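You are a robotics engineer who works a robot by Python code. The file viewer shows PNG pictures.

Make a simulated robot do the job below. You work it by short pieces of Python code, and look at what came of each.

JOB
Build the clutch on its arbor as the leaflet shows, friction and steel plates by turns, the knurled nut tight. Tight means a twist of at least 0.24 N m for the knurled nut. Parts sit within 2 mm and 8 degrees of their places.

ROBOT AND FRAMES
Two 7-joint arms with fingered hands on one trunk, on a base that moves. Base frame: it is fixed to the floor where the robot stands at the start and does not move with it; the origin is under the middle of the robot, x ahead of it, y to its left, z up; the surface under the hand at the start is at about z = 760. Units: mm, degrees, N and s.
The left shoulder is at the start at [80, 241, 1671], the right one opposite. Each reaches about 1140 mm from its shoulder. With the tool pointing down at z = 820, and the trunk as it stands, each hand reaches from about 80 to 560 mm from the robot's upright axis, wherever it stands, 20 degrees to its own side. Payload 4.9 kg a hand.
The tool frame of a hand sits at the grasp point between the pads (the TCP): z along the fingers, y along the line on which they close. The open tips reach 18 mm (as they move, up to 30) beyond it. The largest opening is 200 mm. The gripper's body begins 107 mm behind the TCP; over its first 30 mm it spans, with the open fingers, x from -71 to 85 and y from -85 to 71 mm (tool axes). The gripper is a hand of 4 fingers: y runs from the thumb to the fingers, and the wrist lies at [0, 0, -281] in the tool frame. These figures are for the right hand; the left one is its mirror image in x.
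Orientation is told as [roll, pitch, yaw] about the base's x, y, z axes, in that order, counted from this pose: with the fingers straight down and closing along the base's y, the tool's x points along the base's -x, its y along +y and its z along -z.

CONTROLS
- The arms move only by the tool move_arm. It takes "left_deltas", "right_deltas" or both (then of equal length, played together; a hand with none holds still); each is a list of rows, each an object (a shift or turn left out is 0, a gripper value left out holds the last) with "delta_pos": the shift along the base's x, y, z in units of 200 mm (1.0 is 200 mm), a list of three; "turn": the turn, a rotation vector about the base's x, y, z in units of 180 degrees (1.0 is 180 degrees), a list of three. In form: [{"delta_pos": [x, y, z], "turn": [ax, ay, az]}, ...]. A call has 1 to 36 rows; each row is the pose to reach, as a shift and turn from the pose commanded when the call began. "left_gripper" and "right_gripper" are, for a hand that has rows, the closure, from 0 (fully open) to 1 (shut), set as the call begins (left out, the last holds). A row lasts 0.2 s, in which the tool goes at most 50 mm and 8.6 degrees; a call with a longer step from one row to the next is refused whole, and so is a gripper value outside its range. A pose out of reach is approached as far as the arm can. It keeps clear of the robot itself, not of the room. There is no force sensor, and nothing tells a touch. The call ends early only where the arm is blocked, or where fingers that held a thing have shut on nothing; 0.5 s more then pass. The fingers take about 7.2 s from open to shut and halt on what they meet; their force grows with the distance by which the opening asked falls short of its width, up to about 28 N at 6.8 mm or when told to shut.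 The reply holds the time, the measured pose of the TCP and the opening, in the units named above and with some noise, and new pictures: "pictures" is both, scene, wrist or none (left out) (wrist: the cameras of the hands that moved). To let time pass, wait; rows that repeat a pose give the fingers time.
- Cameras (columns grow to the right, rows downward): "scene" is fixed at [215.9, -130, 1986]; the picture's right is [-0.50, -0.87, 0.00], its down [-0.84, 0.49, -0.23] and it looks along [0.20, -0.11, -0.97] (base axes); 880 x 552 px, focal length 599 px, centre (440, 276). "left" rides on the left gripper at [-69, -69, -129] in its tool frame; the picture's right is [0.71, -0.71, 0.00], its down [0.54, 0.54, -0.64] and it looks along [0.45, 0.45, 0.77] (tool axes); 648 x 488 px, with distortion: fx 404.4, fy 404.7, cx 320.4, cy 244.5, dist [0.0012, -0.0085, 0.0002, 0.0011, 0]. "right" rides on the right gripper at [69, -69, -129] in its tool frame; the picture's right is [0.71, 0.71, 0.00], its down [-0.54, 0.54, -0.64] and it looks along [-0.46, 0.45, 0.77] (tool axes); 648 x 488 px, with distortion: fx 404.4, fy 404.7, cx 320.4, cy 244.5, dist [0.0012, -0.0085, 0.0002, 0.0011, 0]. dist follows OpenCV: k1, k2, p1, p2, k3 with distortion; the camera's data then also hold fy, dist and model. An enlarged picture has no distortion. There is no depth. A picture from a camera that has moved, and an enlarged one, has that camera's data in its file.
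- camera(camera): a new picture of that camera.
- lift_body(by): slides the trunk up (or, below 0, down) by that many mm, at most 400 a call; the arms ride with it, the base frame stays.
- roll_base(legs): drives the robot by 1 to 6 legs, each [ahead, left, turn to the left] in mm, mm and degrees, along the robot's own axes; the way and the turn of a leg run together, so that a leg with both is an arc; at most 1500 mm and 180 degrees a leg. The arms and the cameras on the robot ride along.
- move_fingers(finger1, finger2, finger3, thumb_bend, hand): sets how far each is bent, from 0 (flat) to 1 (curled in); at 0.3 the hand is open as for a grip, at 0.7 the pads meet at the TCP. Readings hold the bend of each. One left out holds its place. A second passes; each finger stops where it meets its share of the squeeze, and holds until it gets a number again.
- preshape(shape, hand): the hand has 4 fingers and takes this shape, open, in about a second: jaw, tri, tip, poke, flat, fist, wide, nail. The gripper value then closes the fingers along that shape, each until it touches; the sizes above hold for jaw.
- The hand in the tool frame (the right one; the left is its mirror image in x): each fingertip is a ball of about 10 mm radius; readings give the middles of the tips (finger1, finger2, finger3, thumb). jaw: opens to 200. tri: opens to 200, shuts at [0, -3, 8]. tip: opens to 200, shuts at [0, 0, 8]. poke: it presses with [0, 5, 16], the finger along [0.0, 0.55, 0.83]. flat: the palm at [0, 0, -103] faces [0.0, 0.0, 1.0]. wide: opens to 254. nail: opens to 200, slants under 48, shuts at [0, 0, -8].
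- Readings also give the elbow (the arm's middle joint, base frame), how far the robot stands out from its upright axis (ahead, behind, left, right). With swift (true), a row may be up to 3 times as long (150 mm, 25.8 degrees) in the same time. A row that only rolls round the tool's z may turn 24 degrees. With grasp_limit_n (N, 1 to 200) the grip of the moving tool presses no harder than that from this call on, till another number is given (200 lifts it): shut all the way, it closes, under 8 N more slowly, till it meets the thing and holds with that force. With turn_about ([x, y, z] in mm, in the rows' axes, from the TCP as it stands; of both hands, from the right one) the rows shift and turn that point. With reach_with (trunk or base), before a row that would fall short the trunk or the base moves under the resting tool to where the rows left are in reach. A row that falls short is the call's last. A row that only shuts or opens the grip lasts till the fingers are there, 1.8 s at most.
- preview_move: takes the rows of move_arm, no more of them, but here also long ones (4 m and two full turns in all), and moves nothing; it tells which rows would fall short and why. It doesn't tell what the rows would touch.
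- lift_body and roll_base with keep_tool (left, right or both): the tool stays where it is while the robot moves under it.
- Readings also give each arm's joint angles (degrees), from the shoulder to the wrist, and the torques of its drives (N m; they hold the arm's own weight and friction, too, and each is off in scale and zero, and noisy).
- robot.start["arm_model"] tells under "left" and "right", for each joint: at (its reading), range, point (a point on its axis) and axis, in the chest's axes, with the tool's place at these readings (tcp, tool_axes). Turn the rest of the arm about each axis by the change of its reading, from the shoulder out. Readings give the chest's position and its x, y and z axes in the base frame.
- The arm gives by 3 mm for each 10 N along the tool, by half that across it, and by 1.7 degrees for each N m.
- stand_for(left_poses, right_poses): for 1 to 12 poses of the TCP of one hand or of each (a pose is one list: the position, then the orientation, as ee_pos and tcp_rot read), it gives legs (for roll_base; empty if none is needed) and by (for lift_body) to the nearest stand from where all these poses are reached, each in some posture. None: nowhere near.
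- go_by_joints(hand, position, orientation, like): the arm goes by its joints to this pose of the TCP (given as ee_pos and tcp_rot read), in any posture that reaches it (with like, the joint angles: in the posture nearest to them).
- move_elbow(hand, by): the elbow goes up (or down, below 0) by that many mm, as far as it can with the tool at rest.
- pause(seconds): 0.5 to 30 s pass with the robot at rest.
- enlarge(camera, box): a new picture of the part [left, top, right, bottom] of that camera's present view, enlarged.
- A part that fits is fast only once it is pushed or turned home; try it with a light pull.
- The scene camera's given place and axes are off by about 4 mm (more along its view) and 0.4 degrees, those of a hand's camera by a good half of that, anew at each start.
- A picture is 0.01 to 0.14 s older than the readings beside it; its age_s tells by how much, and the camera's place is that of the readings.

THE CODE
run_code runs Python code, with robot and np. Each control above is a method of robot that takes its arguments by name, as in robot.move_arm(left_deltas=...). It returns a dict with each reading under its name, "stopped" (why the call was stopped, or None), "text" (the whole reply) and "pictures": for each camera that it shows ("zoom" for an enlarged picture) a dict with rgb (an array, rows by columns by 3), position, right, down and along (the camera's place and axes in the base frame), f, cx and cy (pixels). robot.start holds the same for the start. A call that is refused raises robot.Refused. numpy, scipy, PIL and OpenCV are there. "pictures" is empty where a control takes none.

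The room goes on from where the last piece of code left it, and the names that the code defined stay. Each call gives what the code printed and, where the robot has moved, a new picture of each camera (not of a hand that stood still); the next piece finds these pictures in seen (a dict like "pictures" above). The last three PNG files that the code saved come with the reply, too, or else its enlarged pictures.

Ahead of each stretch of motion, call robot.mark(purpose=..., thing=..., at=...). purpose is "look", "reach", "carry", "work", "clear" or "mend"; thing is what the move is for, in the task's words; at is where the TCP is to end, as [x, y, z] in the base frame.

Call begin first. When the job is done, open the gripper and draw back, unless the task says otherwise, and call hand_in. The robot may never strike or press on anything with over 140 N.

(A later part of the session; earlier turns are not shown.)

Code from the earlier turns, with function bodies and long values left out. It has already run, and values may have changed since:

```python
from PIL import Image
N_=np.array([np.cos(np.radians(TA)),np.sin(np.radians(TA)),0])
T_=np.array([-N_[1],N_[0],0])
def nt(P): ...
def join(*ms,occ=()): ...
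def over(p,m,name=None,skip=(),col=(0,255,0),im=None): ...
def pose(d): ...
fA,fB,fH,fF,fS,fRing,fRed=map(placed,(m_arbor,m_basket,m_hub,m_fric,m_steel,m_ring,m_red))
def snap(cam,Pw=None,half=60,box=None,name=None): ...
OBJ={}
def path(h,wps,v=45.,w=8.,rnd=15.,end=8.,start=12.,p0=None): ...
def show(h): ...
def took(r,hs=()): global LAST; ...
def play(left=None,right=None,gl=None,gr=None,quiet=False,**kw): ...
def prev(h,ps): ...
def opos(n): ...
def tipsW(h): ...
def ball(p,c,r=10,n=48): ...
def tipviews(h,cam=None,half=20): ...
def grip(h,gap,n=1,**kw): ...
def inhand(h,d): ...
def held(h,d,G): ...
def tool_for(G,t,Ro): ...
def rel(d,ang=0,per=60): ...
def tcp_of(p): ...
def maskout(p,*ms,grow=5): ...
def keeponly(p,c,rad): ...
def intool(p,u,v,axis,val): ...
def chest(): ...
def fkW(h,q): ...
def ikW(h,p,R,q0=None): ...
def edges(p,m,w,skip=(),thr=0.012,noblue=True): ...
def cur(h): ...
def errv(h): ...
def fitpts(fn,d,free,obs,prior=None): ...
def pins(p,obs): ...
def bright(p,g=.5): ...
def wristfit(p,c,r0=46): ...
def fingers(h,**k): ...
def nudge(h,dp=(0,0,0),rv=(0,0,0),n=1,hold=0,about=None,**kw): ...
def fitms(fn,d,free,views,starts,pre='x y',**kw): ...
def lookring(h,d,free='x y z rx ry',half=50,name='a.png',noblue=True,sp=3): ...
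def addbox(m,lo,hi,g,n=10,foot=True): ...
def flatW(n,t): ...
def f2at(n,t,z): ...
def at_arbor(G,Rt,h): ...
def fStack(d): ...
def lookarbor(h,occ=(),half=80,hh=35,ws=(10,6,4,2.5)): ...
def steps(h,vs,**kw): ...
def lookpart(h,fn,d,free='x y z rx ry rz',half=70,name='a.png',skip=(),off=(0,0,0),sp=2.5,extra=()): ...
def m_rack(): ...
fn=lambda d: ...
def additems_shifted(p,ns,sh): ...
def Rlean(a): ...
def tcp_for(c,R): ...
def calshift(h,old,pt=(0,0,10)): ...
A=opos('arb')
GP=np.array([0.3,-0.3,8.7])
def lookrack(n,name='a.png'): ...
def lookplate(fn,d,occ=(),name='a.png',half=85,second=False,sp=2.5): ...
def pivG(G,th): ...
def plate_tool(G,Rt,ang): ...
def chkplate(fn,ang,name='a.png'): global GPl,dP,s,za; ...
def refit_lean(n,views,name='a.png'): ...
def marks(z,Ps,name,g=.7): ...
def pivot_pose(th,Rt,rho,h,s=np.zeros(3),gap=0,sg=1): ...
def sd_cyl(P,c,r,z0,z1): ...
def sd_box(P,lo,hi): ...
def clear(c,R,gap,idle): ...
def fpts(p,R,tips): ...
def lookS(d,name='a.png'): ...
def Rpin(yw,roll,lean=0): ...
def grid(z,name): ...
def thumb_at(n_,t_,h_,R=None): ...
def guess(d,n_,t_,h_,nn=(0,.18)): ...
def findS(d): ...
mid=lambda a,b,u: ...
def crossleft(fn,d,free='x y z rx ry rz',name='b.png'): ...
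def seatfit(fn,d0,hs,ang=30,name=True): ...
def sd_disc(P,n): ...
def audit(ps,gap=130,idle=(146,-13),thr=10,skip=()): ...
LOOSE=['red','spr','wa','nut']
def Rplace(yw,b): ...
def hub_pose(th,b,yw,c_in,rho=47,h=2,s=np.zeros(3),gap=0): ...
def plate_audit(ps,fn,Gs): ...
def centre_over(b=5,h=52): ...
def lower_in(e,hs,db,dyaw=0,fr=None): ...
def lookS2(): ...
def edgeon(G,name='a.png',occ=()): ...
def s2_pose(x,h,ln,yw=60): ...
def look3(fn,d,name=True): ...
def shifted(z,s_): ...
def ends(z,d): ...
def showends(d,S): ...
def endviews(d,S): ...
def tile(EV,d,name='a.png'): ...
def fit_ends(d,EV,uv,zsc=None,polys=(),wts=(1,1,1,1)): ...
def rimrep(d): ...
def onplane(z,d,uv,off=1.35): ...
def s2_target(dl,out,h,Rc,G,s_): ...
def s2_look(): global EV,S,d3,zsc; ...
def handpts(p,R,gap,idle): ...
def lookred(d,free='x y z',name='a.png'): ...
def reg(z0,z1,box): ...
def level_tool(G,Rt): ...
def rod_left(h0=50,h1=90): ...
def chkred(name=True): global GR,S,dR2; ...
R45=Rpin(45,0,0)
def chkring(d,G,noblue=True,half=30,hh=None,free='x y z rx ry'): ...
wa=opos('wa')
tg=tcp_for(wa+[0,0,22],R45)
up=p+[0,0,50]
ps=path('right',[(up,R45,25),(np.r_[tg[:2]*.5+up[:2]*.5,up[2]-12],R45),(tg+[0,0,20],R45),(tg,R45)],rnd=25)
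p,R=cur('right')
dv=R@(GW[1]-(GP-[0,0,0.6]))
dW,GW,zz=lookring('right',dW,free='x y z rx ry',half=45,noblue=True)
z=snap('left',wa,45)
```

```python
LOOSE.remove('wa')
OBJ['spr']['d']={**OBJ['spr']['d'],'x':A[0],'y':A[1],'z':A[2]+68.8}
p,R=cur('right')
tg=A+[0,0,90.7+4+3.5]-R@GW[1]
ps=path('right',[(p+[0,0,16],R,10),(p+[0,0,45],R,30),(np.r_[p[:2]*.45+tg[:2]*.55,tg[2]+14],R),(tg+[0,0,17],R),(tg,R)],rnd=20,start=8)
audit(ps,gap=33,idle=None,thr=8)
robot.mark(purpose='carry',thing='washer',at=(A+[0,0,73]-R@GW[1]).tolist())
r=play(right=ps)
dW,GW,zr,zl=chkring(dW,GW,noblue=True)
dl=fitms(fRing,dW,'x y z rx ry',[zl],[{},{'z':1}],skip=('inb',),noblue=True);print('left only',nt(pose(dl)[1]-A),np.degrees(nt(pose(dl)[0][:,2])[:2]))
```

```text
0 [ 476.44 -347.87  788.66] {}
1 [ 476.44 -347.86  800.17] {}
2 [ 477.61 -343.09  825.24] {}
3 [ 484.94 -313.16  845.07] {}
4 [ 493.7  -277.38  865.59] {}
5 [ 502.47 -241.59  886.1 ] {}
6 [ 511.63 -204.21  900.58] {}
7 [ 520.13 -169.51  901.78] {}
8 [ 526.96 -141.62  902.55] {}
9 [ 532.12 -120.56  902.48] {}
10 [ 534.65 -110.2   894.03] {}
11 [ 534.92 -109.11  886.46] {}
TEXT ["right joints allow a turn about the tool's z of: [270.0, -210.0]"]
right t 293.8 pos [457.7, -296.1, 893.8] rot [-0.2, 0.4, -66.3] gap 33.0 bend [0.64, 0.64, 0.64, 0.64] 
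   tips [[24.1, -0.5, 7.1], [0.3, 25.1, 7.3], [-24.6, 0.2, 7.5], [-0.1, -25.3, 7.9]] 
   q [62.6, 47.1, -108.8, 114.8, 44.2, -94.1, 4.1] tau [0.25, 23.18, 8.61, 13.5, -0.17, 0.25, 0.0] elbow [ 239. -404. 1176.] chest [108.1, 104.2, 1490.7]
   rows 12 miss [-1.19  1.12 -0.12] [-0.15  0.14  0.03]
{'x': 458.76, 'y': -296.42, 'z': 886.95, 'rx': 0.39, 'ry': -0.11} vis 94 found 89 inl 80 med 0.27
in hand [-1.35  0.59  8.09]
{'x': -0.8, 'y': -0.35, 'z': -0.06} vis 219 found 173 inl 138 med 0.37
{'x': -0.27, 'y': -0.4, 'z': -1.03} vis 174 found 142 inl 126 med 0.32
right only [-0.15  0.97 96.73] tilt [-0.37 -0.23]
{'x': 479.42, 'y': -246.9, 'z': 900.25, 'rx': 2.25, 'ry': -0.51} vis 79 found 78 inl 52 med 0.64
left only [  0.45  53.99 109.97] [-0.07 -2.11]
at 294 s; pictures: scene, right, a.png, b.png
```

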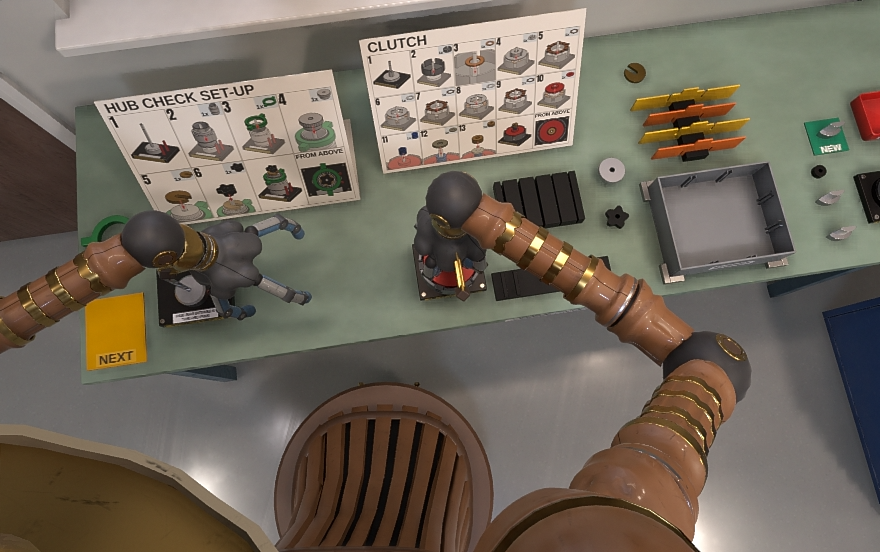

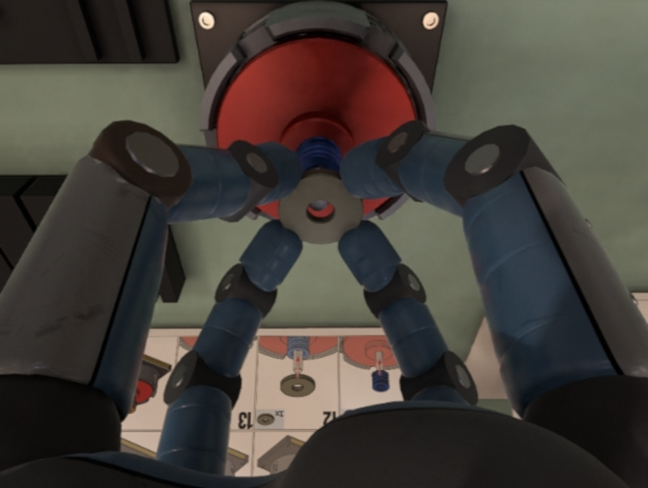

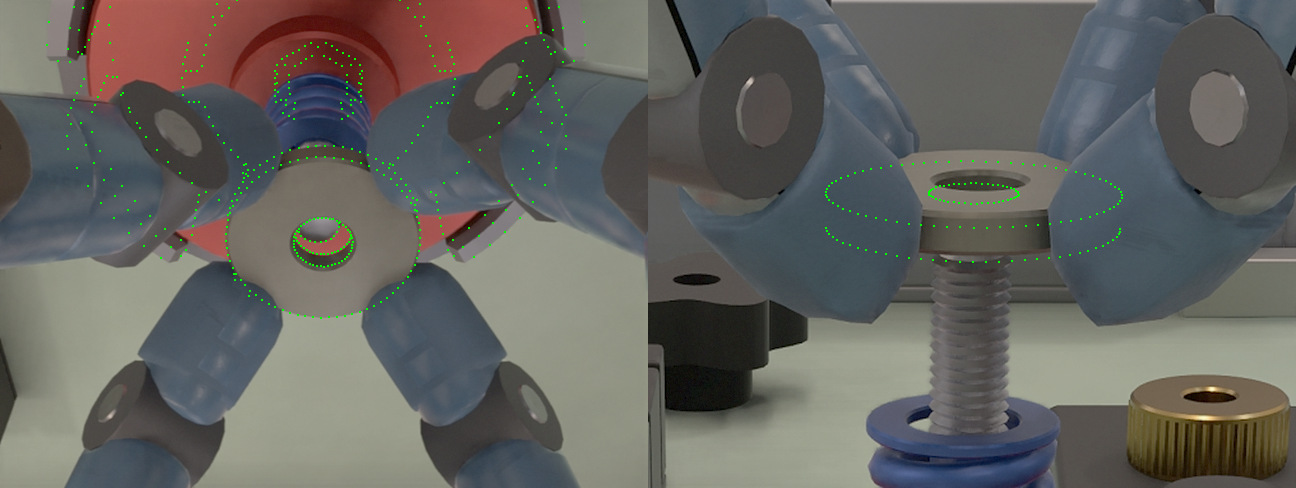

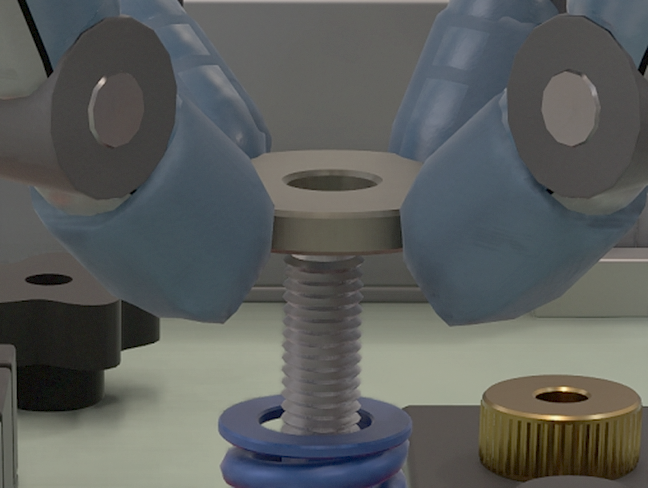

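```python
c=0.7*N_-0.9*T_
r=steps('right',[c+[0,0,-1.5]])
dW['h']=4.8
dW,GW,zr,zl=chkring(dW,GW,noblue=True,free='x y z')
z=snap('right',pose(dW)[1],16);bright(z,.6).save('c.png')
```

```text
TEXT ["right joints allow a turn about the tool's z of: [270.0, -210.0]"]
right t 295.1 pos [458.2, -297.1, 892.3] rot [-0.2, 0.4, -66.3] gap 32.5 bend [0.64, 0.64, 0.64, 0.64] 
   tips [[24.9, 0.1, 7.3], [0.3, 25.1, 7.3], [-24.6, 0.2, 7.5], [-0.1, -25.3, 7.9]] 
   q [62.6, 47.1, -108.8, 114.6, 44.2, -93.9, 4.0] tau [-0.72, 22.13, 9.04, 13.91, -0.2, 0.11, 0.07] elbow [ 241. -403. 1177.] chest [108.1, 104.2, 1490.7]
{'x': 459.47, 'y': -296.69, 'z': 885.69} vis 94 found 90 inl 83 med 0.31
in hand [-1.37  0.48  8.15]
{'x': -0.43, 'y': 0.73, 'z': 0.22} vis 227 found 180 inl 144 med 0.41
{'x': -0.0, 'y': -0.21, 'z': -0.94} vis 174 found 134 inl 121 med 0.28
right only [ 0.67 -0.16 95.2 ] tilt [-0.38 -0.22]
at 295 s; pictures: scene, a.png, b.png, c.png
```

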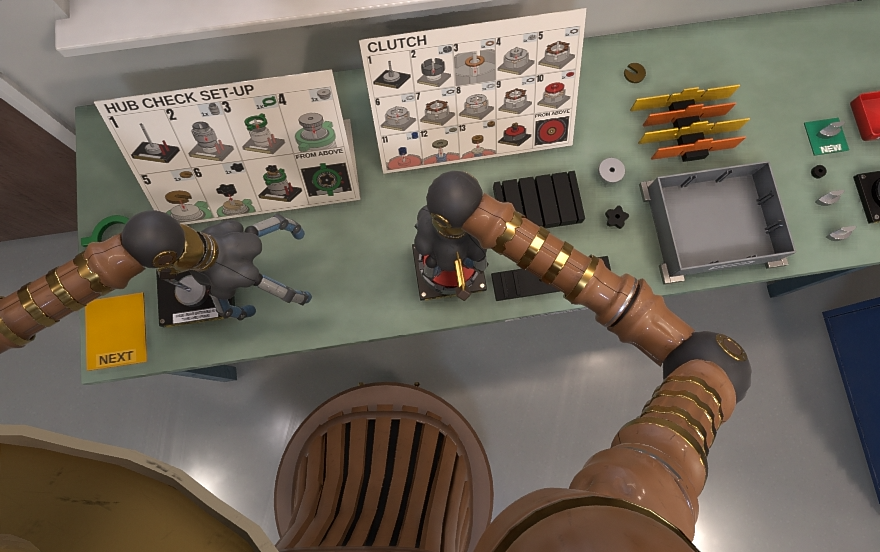

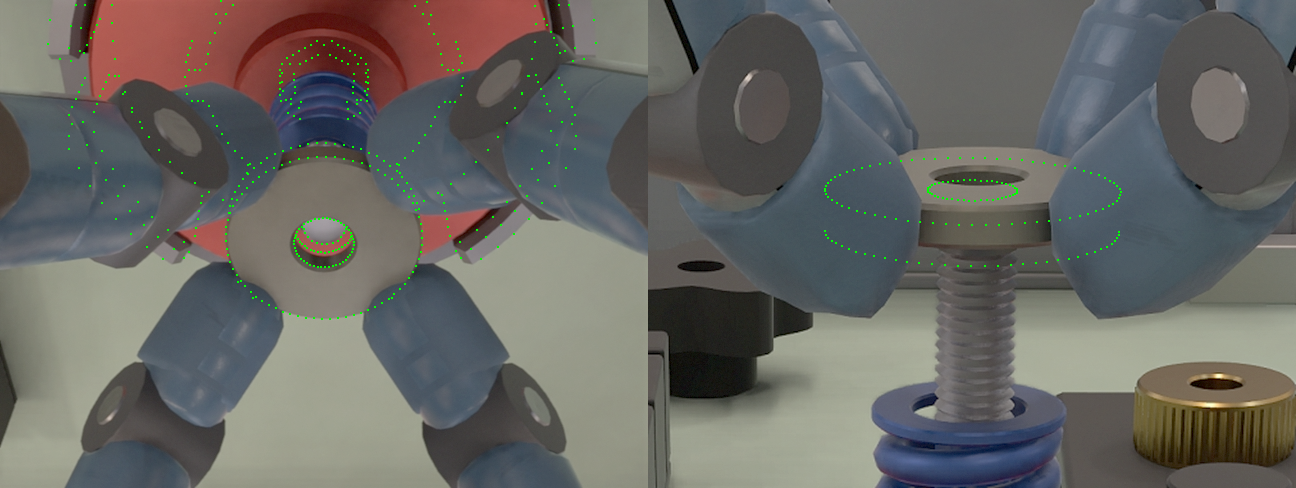

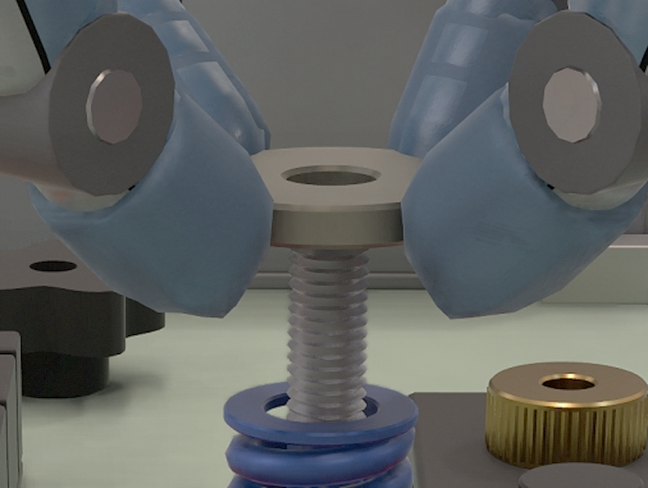

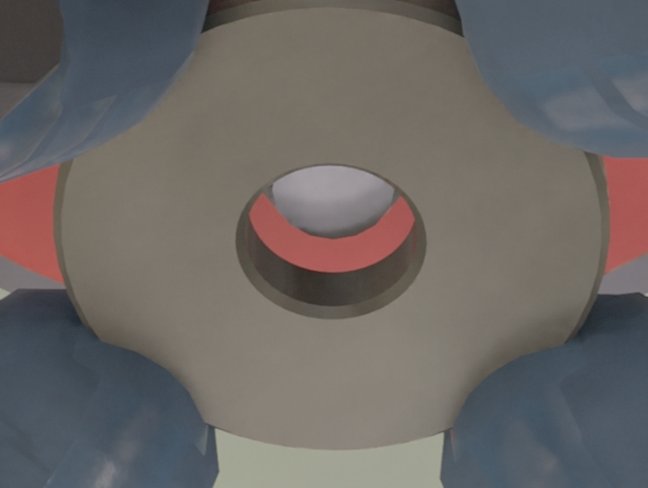

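```python
r=steps('right',[[0,0,-z] for z in (2.5,5,8)])
dW['h']=4.2
dW,GW,zr,zl=chkring(dW,GW,noblue=True)
```

```text
TEXT ["right joints allow a turn about the tool's z of: [210.0, -210.0]"]
right t 296.0 pos [458.3, -296.7, 885.7] rot [-0.2, 0.4, -66.3] gap 32.5 bend [0.64, 0.64, 0.64, 0.64] 
   tips [[24.9, 0.1, 7.3], [0.3, 25.1, 7.3], [-24.6, 0.2, 7.5], [-0.1, -25.3, 7.9]] 
   q [62.8, 46.8, -109.4, 114.0, 43.6, -93.3, 3.8] tau [0.31, 23.25, 8.32, 13.37, -0.15, 0.23, -0.02] elbow [ 240. -402. 1176.] chest [108.1, 104.1, 1490.7]
{'x': 459.89, 'y': -296.12, 'z': 878.79, 'rx': -0.2, 'ry': -0.27} vis 95 found 89 inl 71 med 0.39
in hand [-1.15  0.41  8.15]
{'x': 0.45, 'y': 0.38, 'z': -0.29} vis 224 found 194 inl 164 med 0.40
{'x': -0.1, 'y': -0.06, 'z': -0.82} vis 175 found 151 inl 143 med 0.28
right only [-0.1   0.52 88.8 ] tilt [-0.7  -0.09]
at 296 s; pictures: scene, right, a.png, b.png
```

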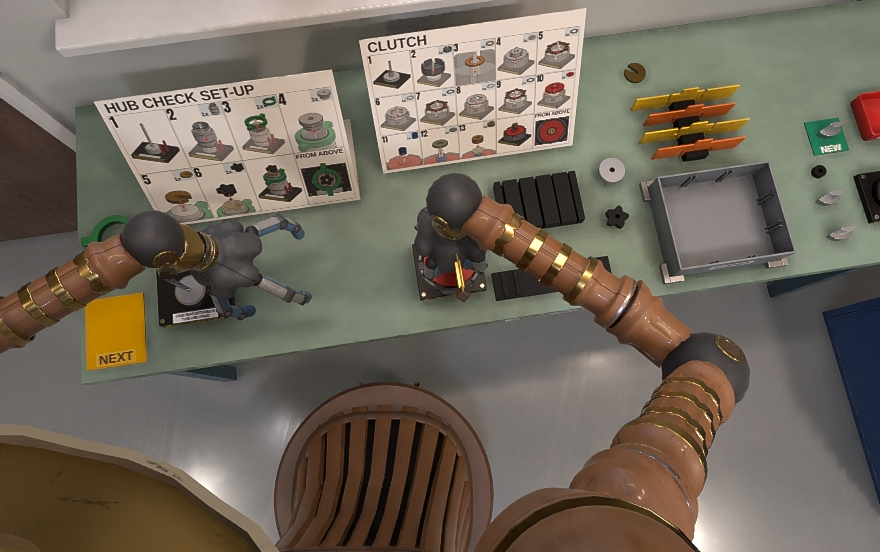

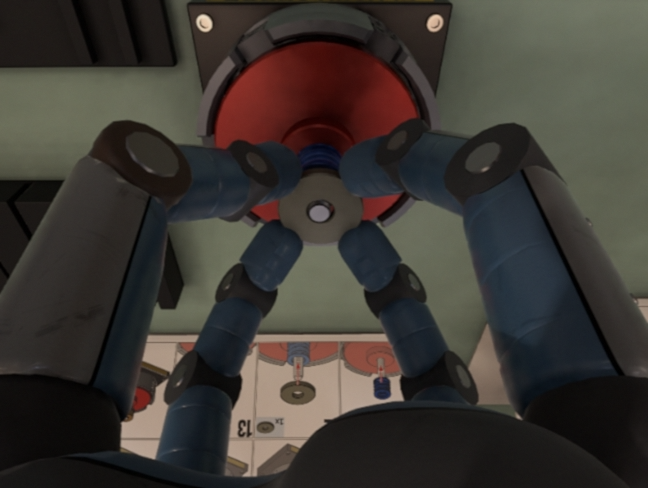

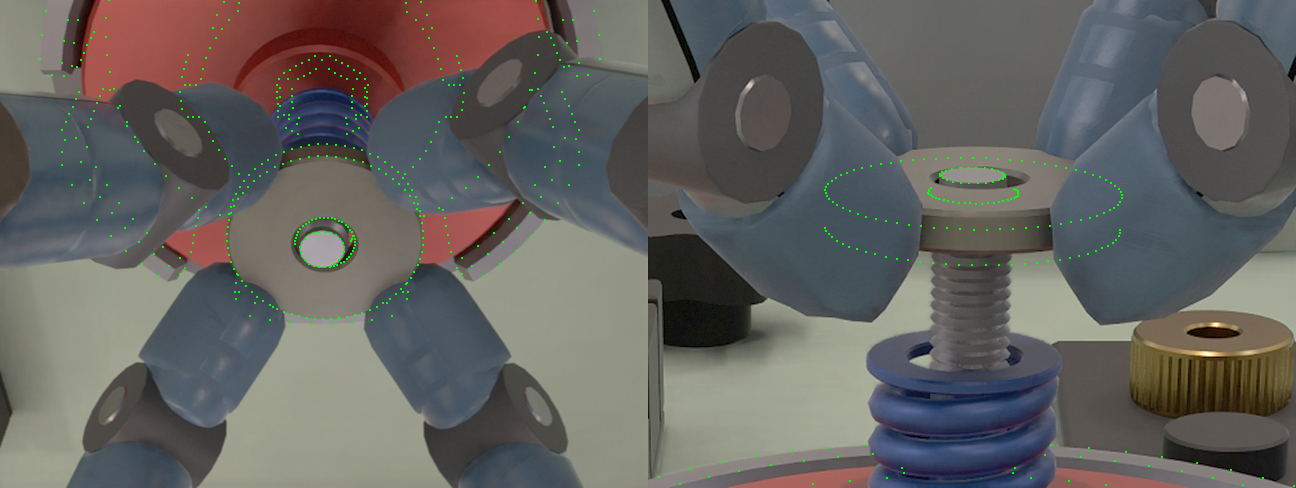

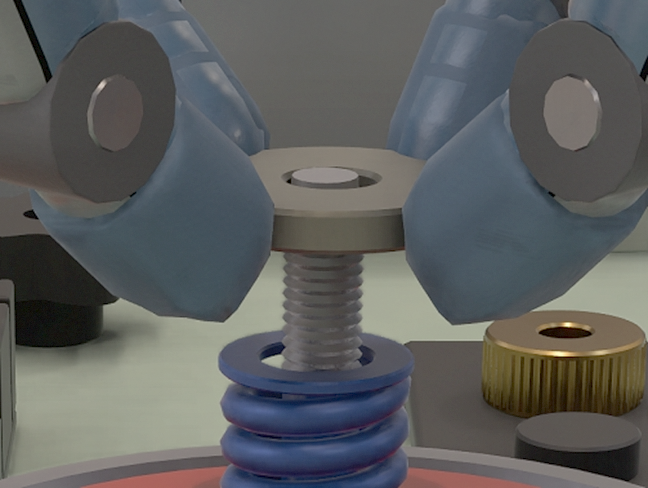

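```python
c=0.5*N_-0.4*T_
r=steps('right',[c+[0,0,-z] for z in (4,9,13.5,16,17)])
dW,GW,zr,zl=chkring(dW,GW,noblue=True)
```

```text
TEXT ["right joints allow a turn about the tool's z of: [210.0, -210.0]"]
right t 297.4 pos [459.5, -296.5, 869.4] rot [-0.2, 0.4, -66.3] gap 32.5 bend [0.64, 0.64, 0.64, 0.64] 
   tips [[25.5, -0.4, 8.5], [0.3, 25.1, 7.3], [-25.2, -0.2, 7.3], [-0.1, -25.3, 7.9]] 
   q [63.0, 46.2, -110.5, 112.2, 42.7, -91.6, 3.1] tau [-0.71, 22.31, 7.91, 13.04, -0.26, 0.32, 0.03] elbow [ 236. -402. 1171.] chest [107.9, 104.3, 1490.8]
{'x': 459.91, 'y': -297.32, 'z': 862.1, 'rx': -4.15, 'ry': 1.88} vis 97 found 82 inl 52 med 0.77
in hand [-1.4   1.37  8.89]
{'x': -0.18, 'y': -0.33, 'z': 0.85} vis 236 found 210 inl 177 med 0.34
{'x': 0.05, 'y': 0.1, 'z': -0.82} vis 176 found 151 inl 139 med 0.32
right only [ 0.69  0.3  70.98] tilt [-0.42  4.51]
at 297 s; pictures: scene, right, a.png, b.png
```

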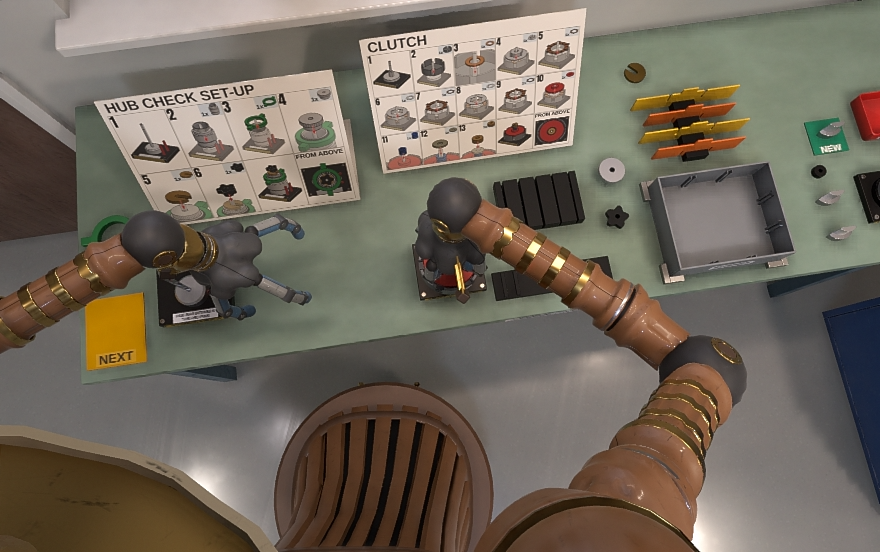

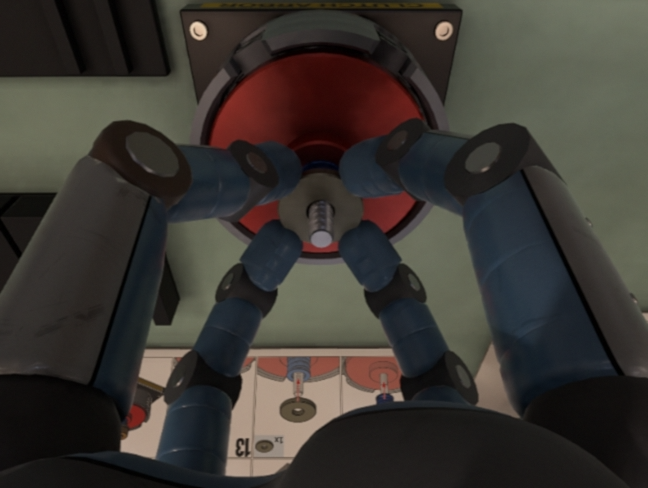

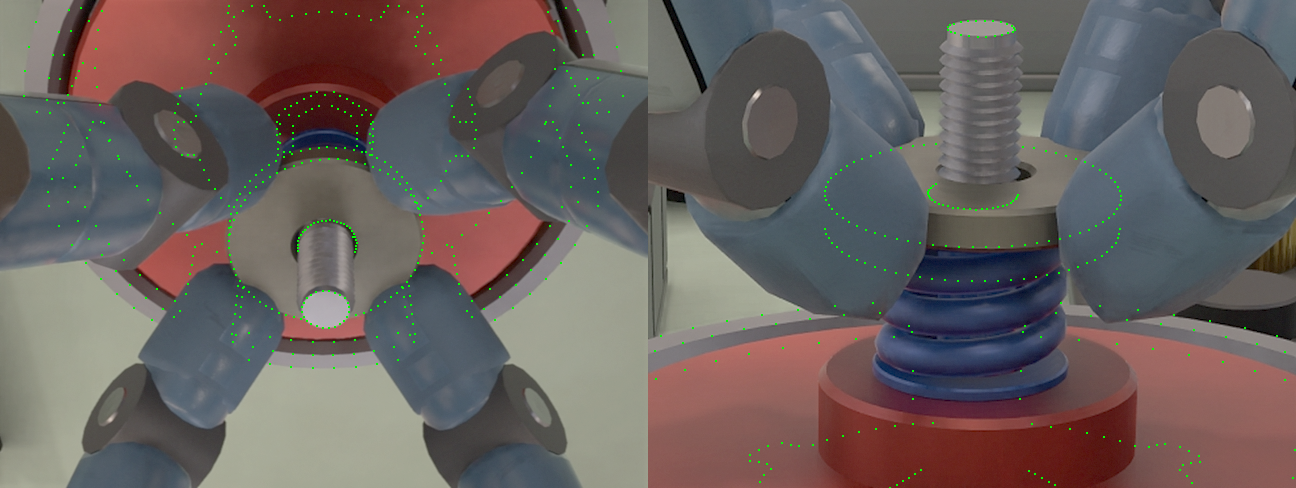

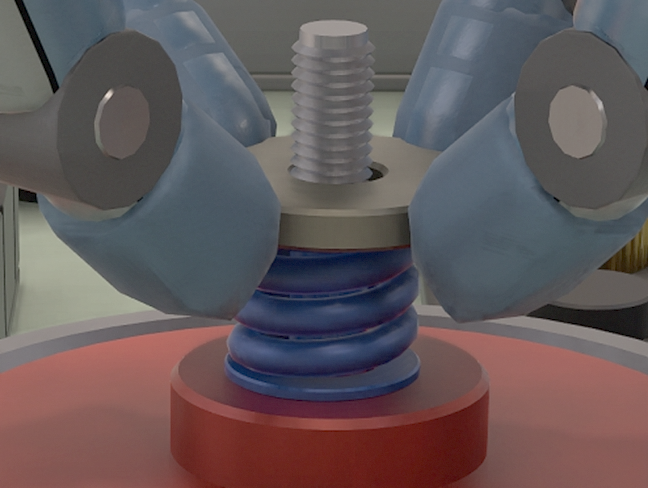

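```python
p,R=cur('right')
robot.mark(purpose='clear',thing='washer',at=(p+[0,0,42]).tolist())
r=grip('right',43,n=1,grasp_limit_n=200)
p,R=cur('right');nu=opos('nut')
tg=tcp_for(nu+[0,0,22],R45);up=p+[0,0,44]
ps=path('right',[(up,R45,22),(np.r_[tg[:2]*.5+up[:2]*.5,up[2]-14],R45),(tg+[0,0,20],R45),(tg,R45)],rnd=25)
audit(ps+[(tcp_for(nu-[0,0,2],R45),R45)],gap=43,idle=None,thr=14)
print([(j['range'],j['at']) for j in robot.start['arm_model']['right']['joints']] if 'joints' in robot.start['arm_model']['right'] else robot.start['arm_model']['right'])
z=snap('left',A+[0,0,68],32);bright(z,.6).rotate(180).save('b.png')
```

```text
TEXT ["right joints allow a turn about the tool's z of: [210.0, -210.0]"]
right t 298.6 pos [459.6, -296.5, 869.0] rot [-0.2, 0.4, -66.3] gap 43.1 bend [0.62, 0.62, 0.62, 0.61] 
   tips [[30.8, -1.9, 8.4], [0.2, 29.8, 6.8], [-30.2, -0.6, 8.0], [0.0, -30.7, 7.9]] 
   q [63.0, 46.2, -110.5, 112.2, 42.7, -91.5, 3.1] tau [-0.07, 22.28, 8.61, 13.84, -0.28, 0.2, -0.01] elbow [ 236. -402. 1171.] chest [108.0, 104.2, 1490.7]
0 [ 534.31 -109.41  875.18] {}
1 [ 533.94 -111.53  896.32] {}
2 [ 528.53 -140.47  902.87] {}
3 [ 520.55 -183.08  898.79] {}
4 [ 512.44 -226.38  894.6 ] {}
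5 [ 504.53 -268.65  885.13] {}
6 [ 497.13 -308.18  866.9 ] {}
7 [ 490.58 -343.15  850.57] {}
8 [ 485.33 -371.2   837.46] {}
9 [ 481.54 -391.42  825.89] {}
10 [ 480.16 -398.81  812.19] {}
11 [ 479.95 -399.9   804.07] {}
12 [ 479.95 -399.9   780.07] {'f table': 8.8, 'f tray': 0.1, 'f nut': 4.5, 'th table': 8.8, 'th tray': 0.1, 'th nut': 4.5, '+x table': 8.8, '+x tray': 0.1, '+x nut': 3.9, '-x table': 8.8, '-x tray': 0.1, '-x nut': 5.1}
{'at': [92.59, 29.69, -56.55, 100.94, 27.24, -115.51, -117.27], 'range': [[-107.0, 107.0], [-66.0, 124.0], [-147.0, 147.0], [2.0, 147.0], [-164.0, 164.0], [-115.0, 115.0], [-172.0, 172.0]], 'point': [[74.6, -236.0, 111.3], [75.0, -236.3, 1.0], [72.3, -303.0, -115.3], [99.7, -480.0, -375.4], [211.0, -558.6, -350.8], [435.5, -674.1, -228.3], [435.9, -674.5, -298.3]], 'axis': [[0.003, -0.0028, -1.0], [-0.999, 0.0452, -0.0031], [-0.0198, -0.4972, -0.8674], [-0.5846, -0.6981, 0.4134], [0.8, -0.4115, 0.4365], [-0.4582, -0.8888, 0.0018], [0.0049, -0.0046, -1.0]], 'slides': [False, False, False, False, False, False, False], 'tcp': [436.9, -675.4, -509.0], 'tool_axes': [[-1.0, 0.0, -0.0049], [0.0, 1.0, -0.0046], [0.0049, -0.0046, -1.0]]}
at 299 s; pictures: scene, right, b.png
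```

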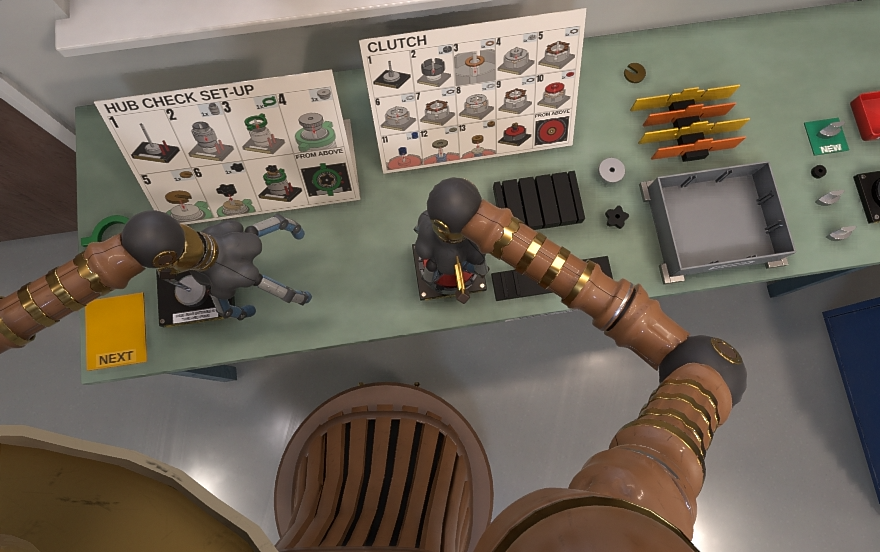

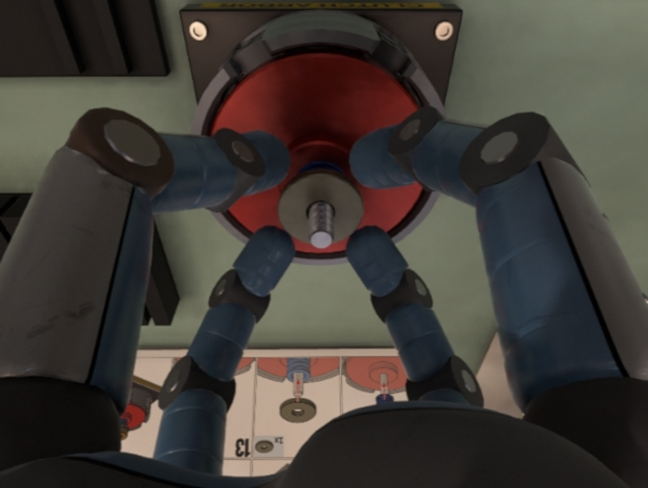

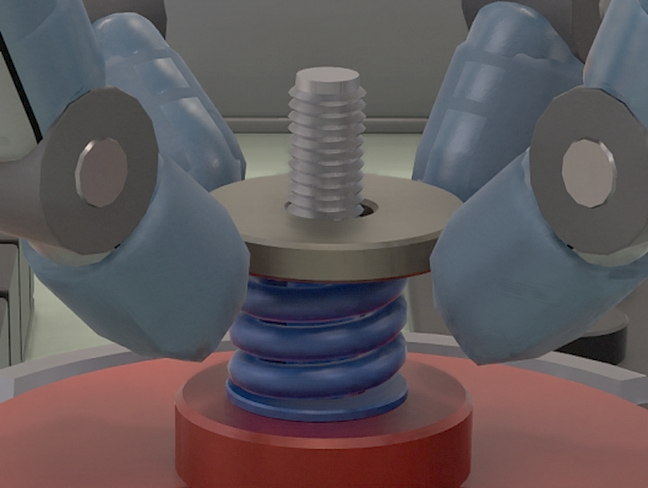

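```python
R135=Rpin(135,0,0)
tg=tcp_for(nu+[0,0,22],R135);up=p+[0,0,40]
ps=path('right',[(up,Rpin(58,0,0),22),(np.r_[tg[:2]*.5+up[:2]*.5,up[2]-14],Rpin(93,0,0)),(tg+[0,0,20],Rpin(128,0,0)),(tg,R135)],rnd=25,w=8.4)
audit(ps,gap=43,idle=None,thr=14)
rr=prev('right',ps)
```

```text
0 [ 534.31 -109.42  869.9 ] {}
1 [ 534.27 -109.75  882.23] {}
2 [ 533.88 -111.95  893.11] {}
3 [ 530.91 -127.81  899.73] {'f rod': 9.6}
4 [ 524.47 -162.09  896.82] {'f rod': 12.9}
5 [ 517.93 -196.9   893.47] {}
6 [ 511.4  -231.71  890.07] {}
7 [ 504.88 -266.51  882.41] {}
8 [ 498.36 -301.3   867.43] {}
9 [ 491.85 -336.04  852.16] {}
10 [ 486.06 -366.97  838.55] {}
11 [ 481.83 -389.63  827.14] {}
12 [ 480.31 -397.81  816.38] {}
13 [ 480.02 -399.48  808.26] {}
14 [ 479.95 -399.9   804.07] {}
preview 15 every row is in reach
right fingertips at the last pose, as now bent (base frame): [[274.0, -561.0, 803.0], [290.0, -520.0, 804.0], [329.0, -535.0, 803.0], [314.0, -576.0, 803.0]]
at 299 s; pictures: scene
```

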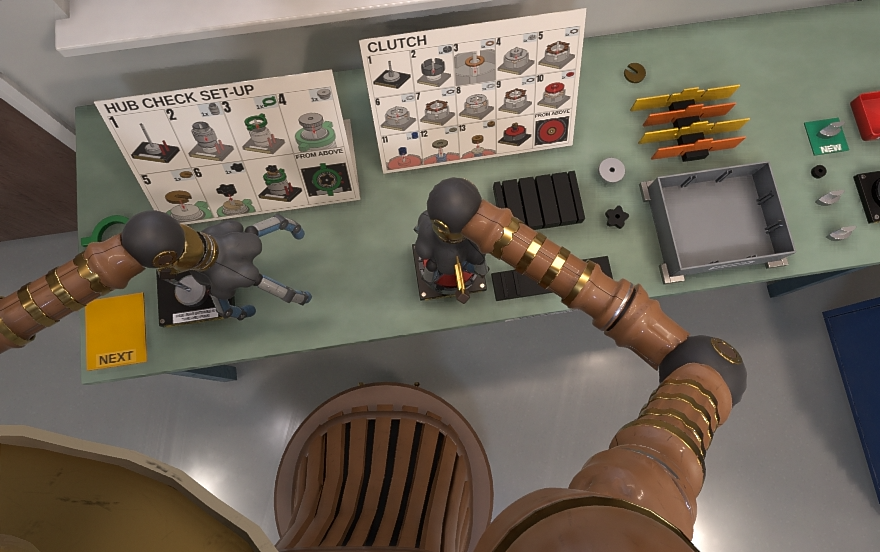

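```python
robot.mark(purpose='reach',thing='knurled nut',at=tcp_for(nu-[0,0,2],R135).tolist())
r=play(right=ps,gr=40)
dN,GN,zz=lookring('right',OBJ['nut']['d'],free='x y z',half=45,noblue=True)
z=snap('left',nu,45);bright(z,.5).rotate(180).save('c.png')
z=robot.enlarge(camera='scene',box=[378,95,582,178])['pictures']['zoom'];Image.fromarray(z['rgb']).save('d.png')
```

```text
TEXT ["right joints allow a turn about the tool's z of: [340.0, -80.0]"]
right t 302.5 pos [300.1, -547.8, 810.0] rot [0.1, 0.1, 23.7] gap 39.5 bend [0.62, 0.62, 0.62, 0.62] 
   tips [[28.8, -0.2, 8.1], [-0.3, 30.1, 7.8], [-30.2, -0.6, 8.0], [0.9, -30.9, 8.1]] 
   q [76.3, 73.5, -129.8, 99.9, 62.4, -56.3, -105.6] tau [-0.25, 36.42, 9.65, 5.95, -0.42, 0.22, 0.06] elbow [ 170. -531. 1339.] chest [106.3, 102.1, 1491.4]
   rows 15 miss [-1.35 -2.1  -1.39] [0.17 0.15 0.01]
{'x': 301.88, 'y': -548.58, 'z': 783.47} vis 113 found 113 inl 99 med 0.37
  in hand [-1.67 -0.48 27.91] normal [0. 0. 1.]
at 303 s; pictures: scene, right, a.png, c.png, d.png
```

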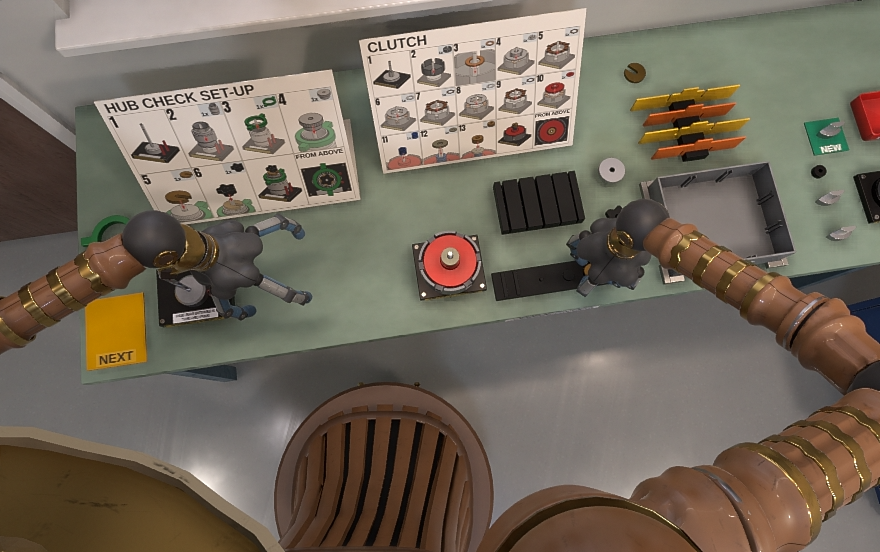

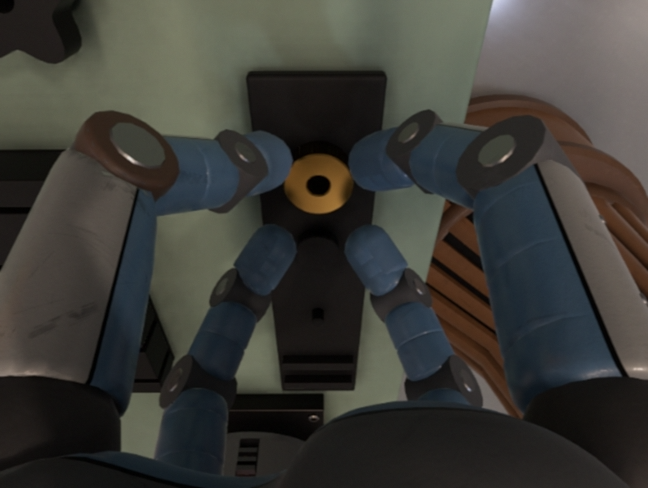

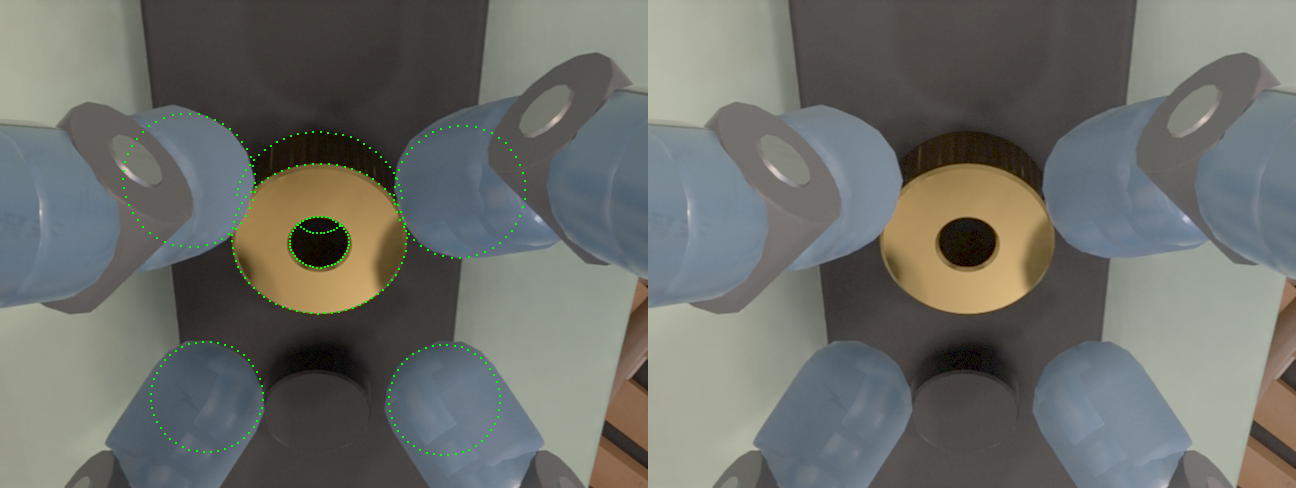

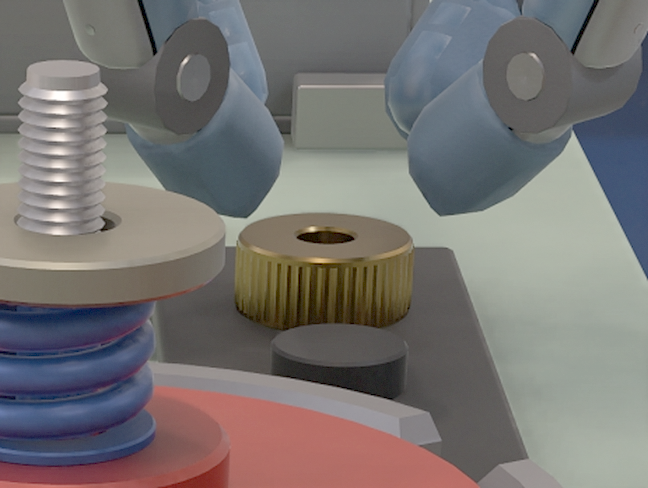

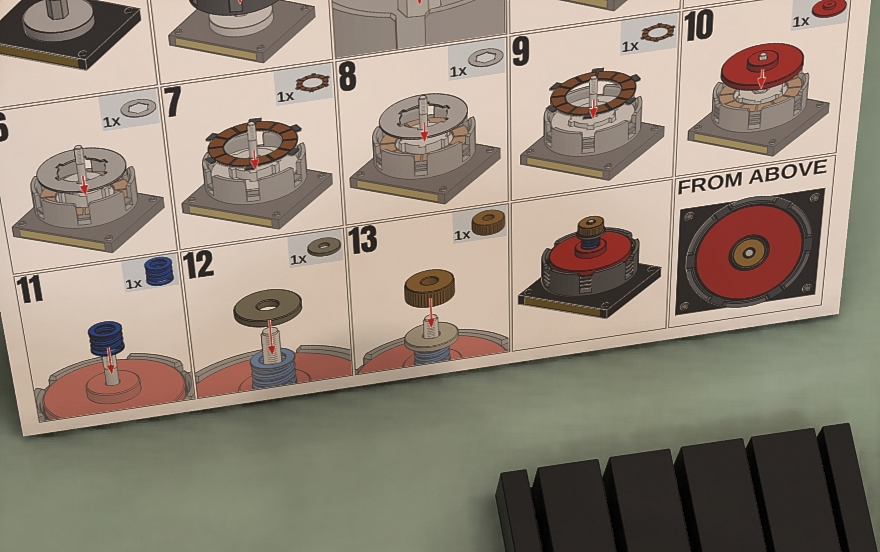

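```python
dN['h']=12.5
p,R=cur('right')
dv=R@(GN[1]-(GP-[0,0,1.9]));print(dv)
r=steps('right',[np.r_[dv[:2]*a,dv[2]*b] for a,b in ((.7,.35),(1,.7),(1,.92),(1,1))],right_gripper=1-36/200)
dN,GN,zz=lookring('right',dN,free='x y z',half=45,noblue=True)
z=snap('left',nu,45);bright(z,.5).rotate(180).save('c.png')
```

```text
[  1.82   0.69 -21.11]
TEXT ["right joints allow a turn about the tool's z of: [340.0, -70.0]"]
right t 303.8 pos [304.9, -546.5, 790.3] rot [0.1, 0.1, 23.7] gap 35.2 bend [0.61, 0.63, 0.61, 0.63] 
   tips [[29.7, -0.8, 9.6], [0.7, 27.5, 8.8], [-30.6, 0.2, 10.7], [-0.2, -28.6, 8.6]] 
   q [75.3, 71.6, -130.3, 97.1, 61.8, -55.3, -106.1] tau [-0.87, 35.38, 9.09, 5.8, -0.44, 0.16, 0.06] elbow [ 177. -528. 1324.] chest [106.5, 101.8, 1491.2]
{'x': 304.19, 'y': -548.62, 'z': 782.31} vis 119 found 119 inl 105 med 0.52
  in hand [ 0.38 -1.91  8.28] normal [0. 0. 1.]
at 304 s; pictures: scene, right, a.png, c.png
```

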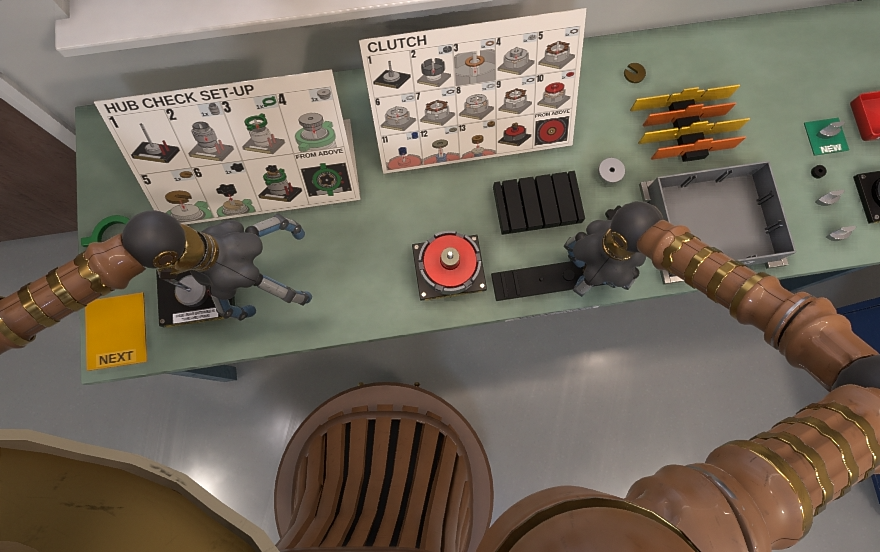

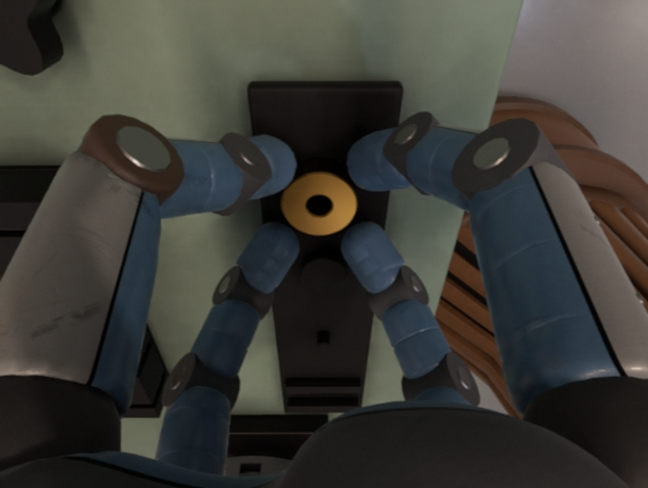

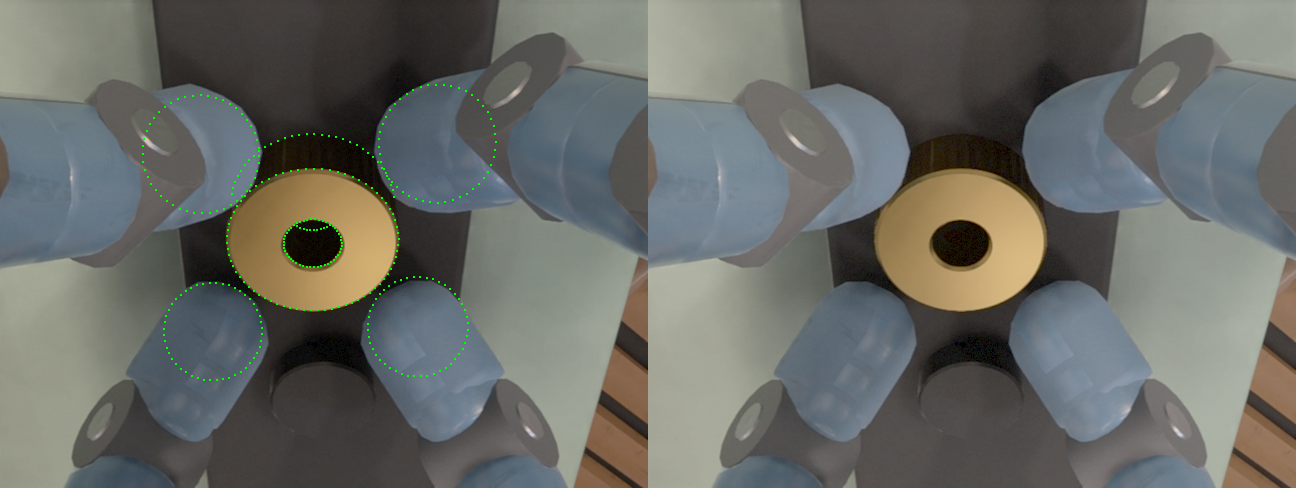

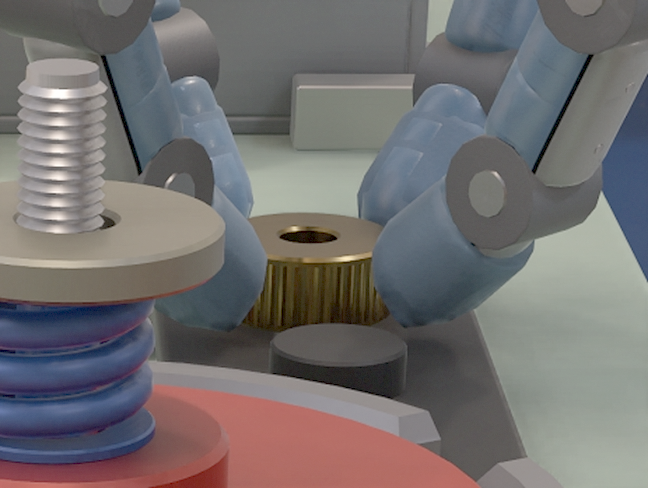

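```python
r=robot.camera(camera='right');print(r['text'][:1500])
dN,GN,zz=lookring('right',dN,free='x y z rx ry',half=45,noblue=True)
z=snap('left',nu-[0,0,6],30);bright(z,.45).rotate(180).save('c.png')
```

```text
taken
{'x': 304.26, 'y': -548.45, 'z': 782.04, 'rx': 0.25, 'ry': -0.03} vis 120 found 120 inl 108 med 0.46
  in hand [ 0.25 -1.79  8.54] normal [ 0. -0.  1.]
at 304 s; pictures: a.png, c.png
```

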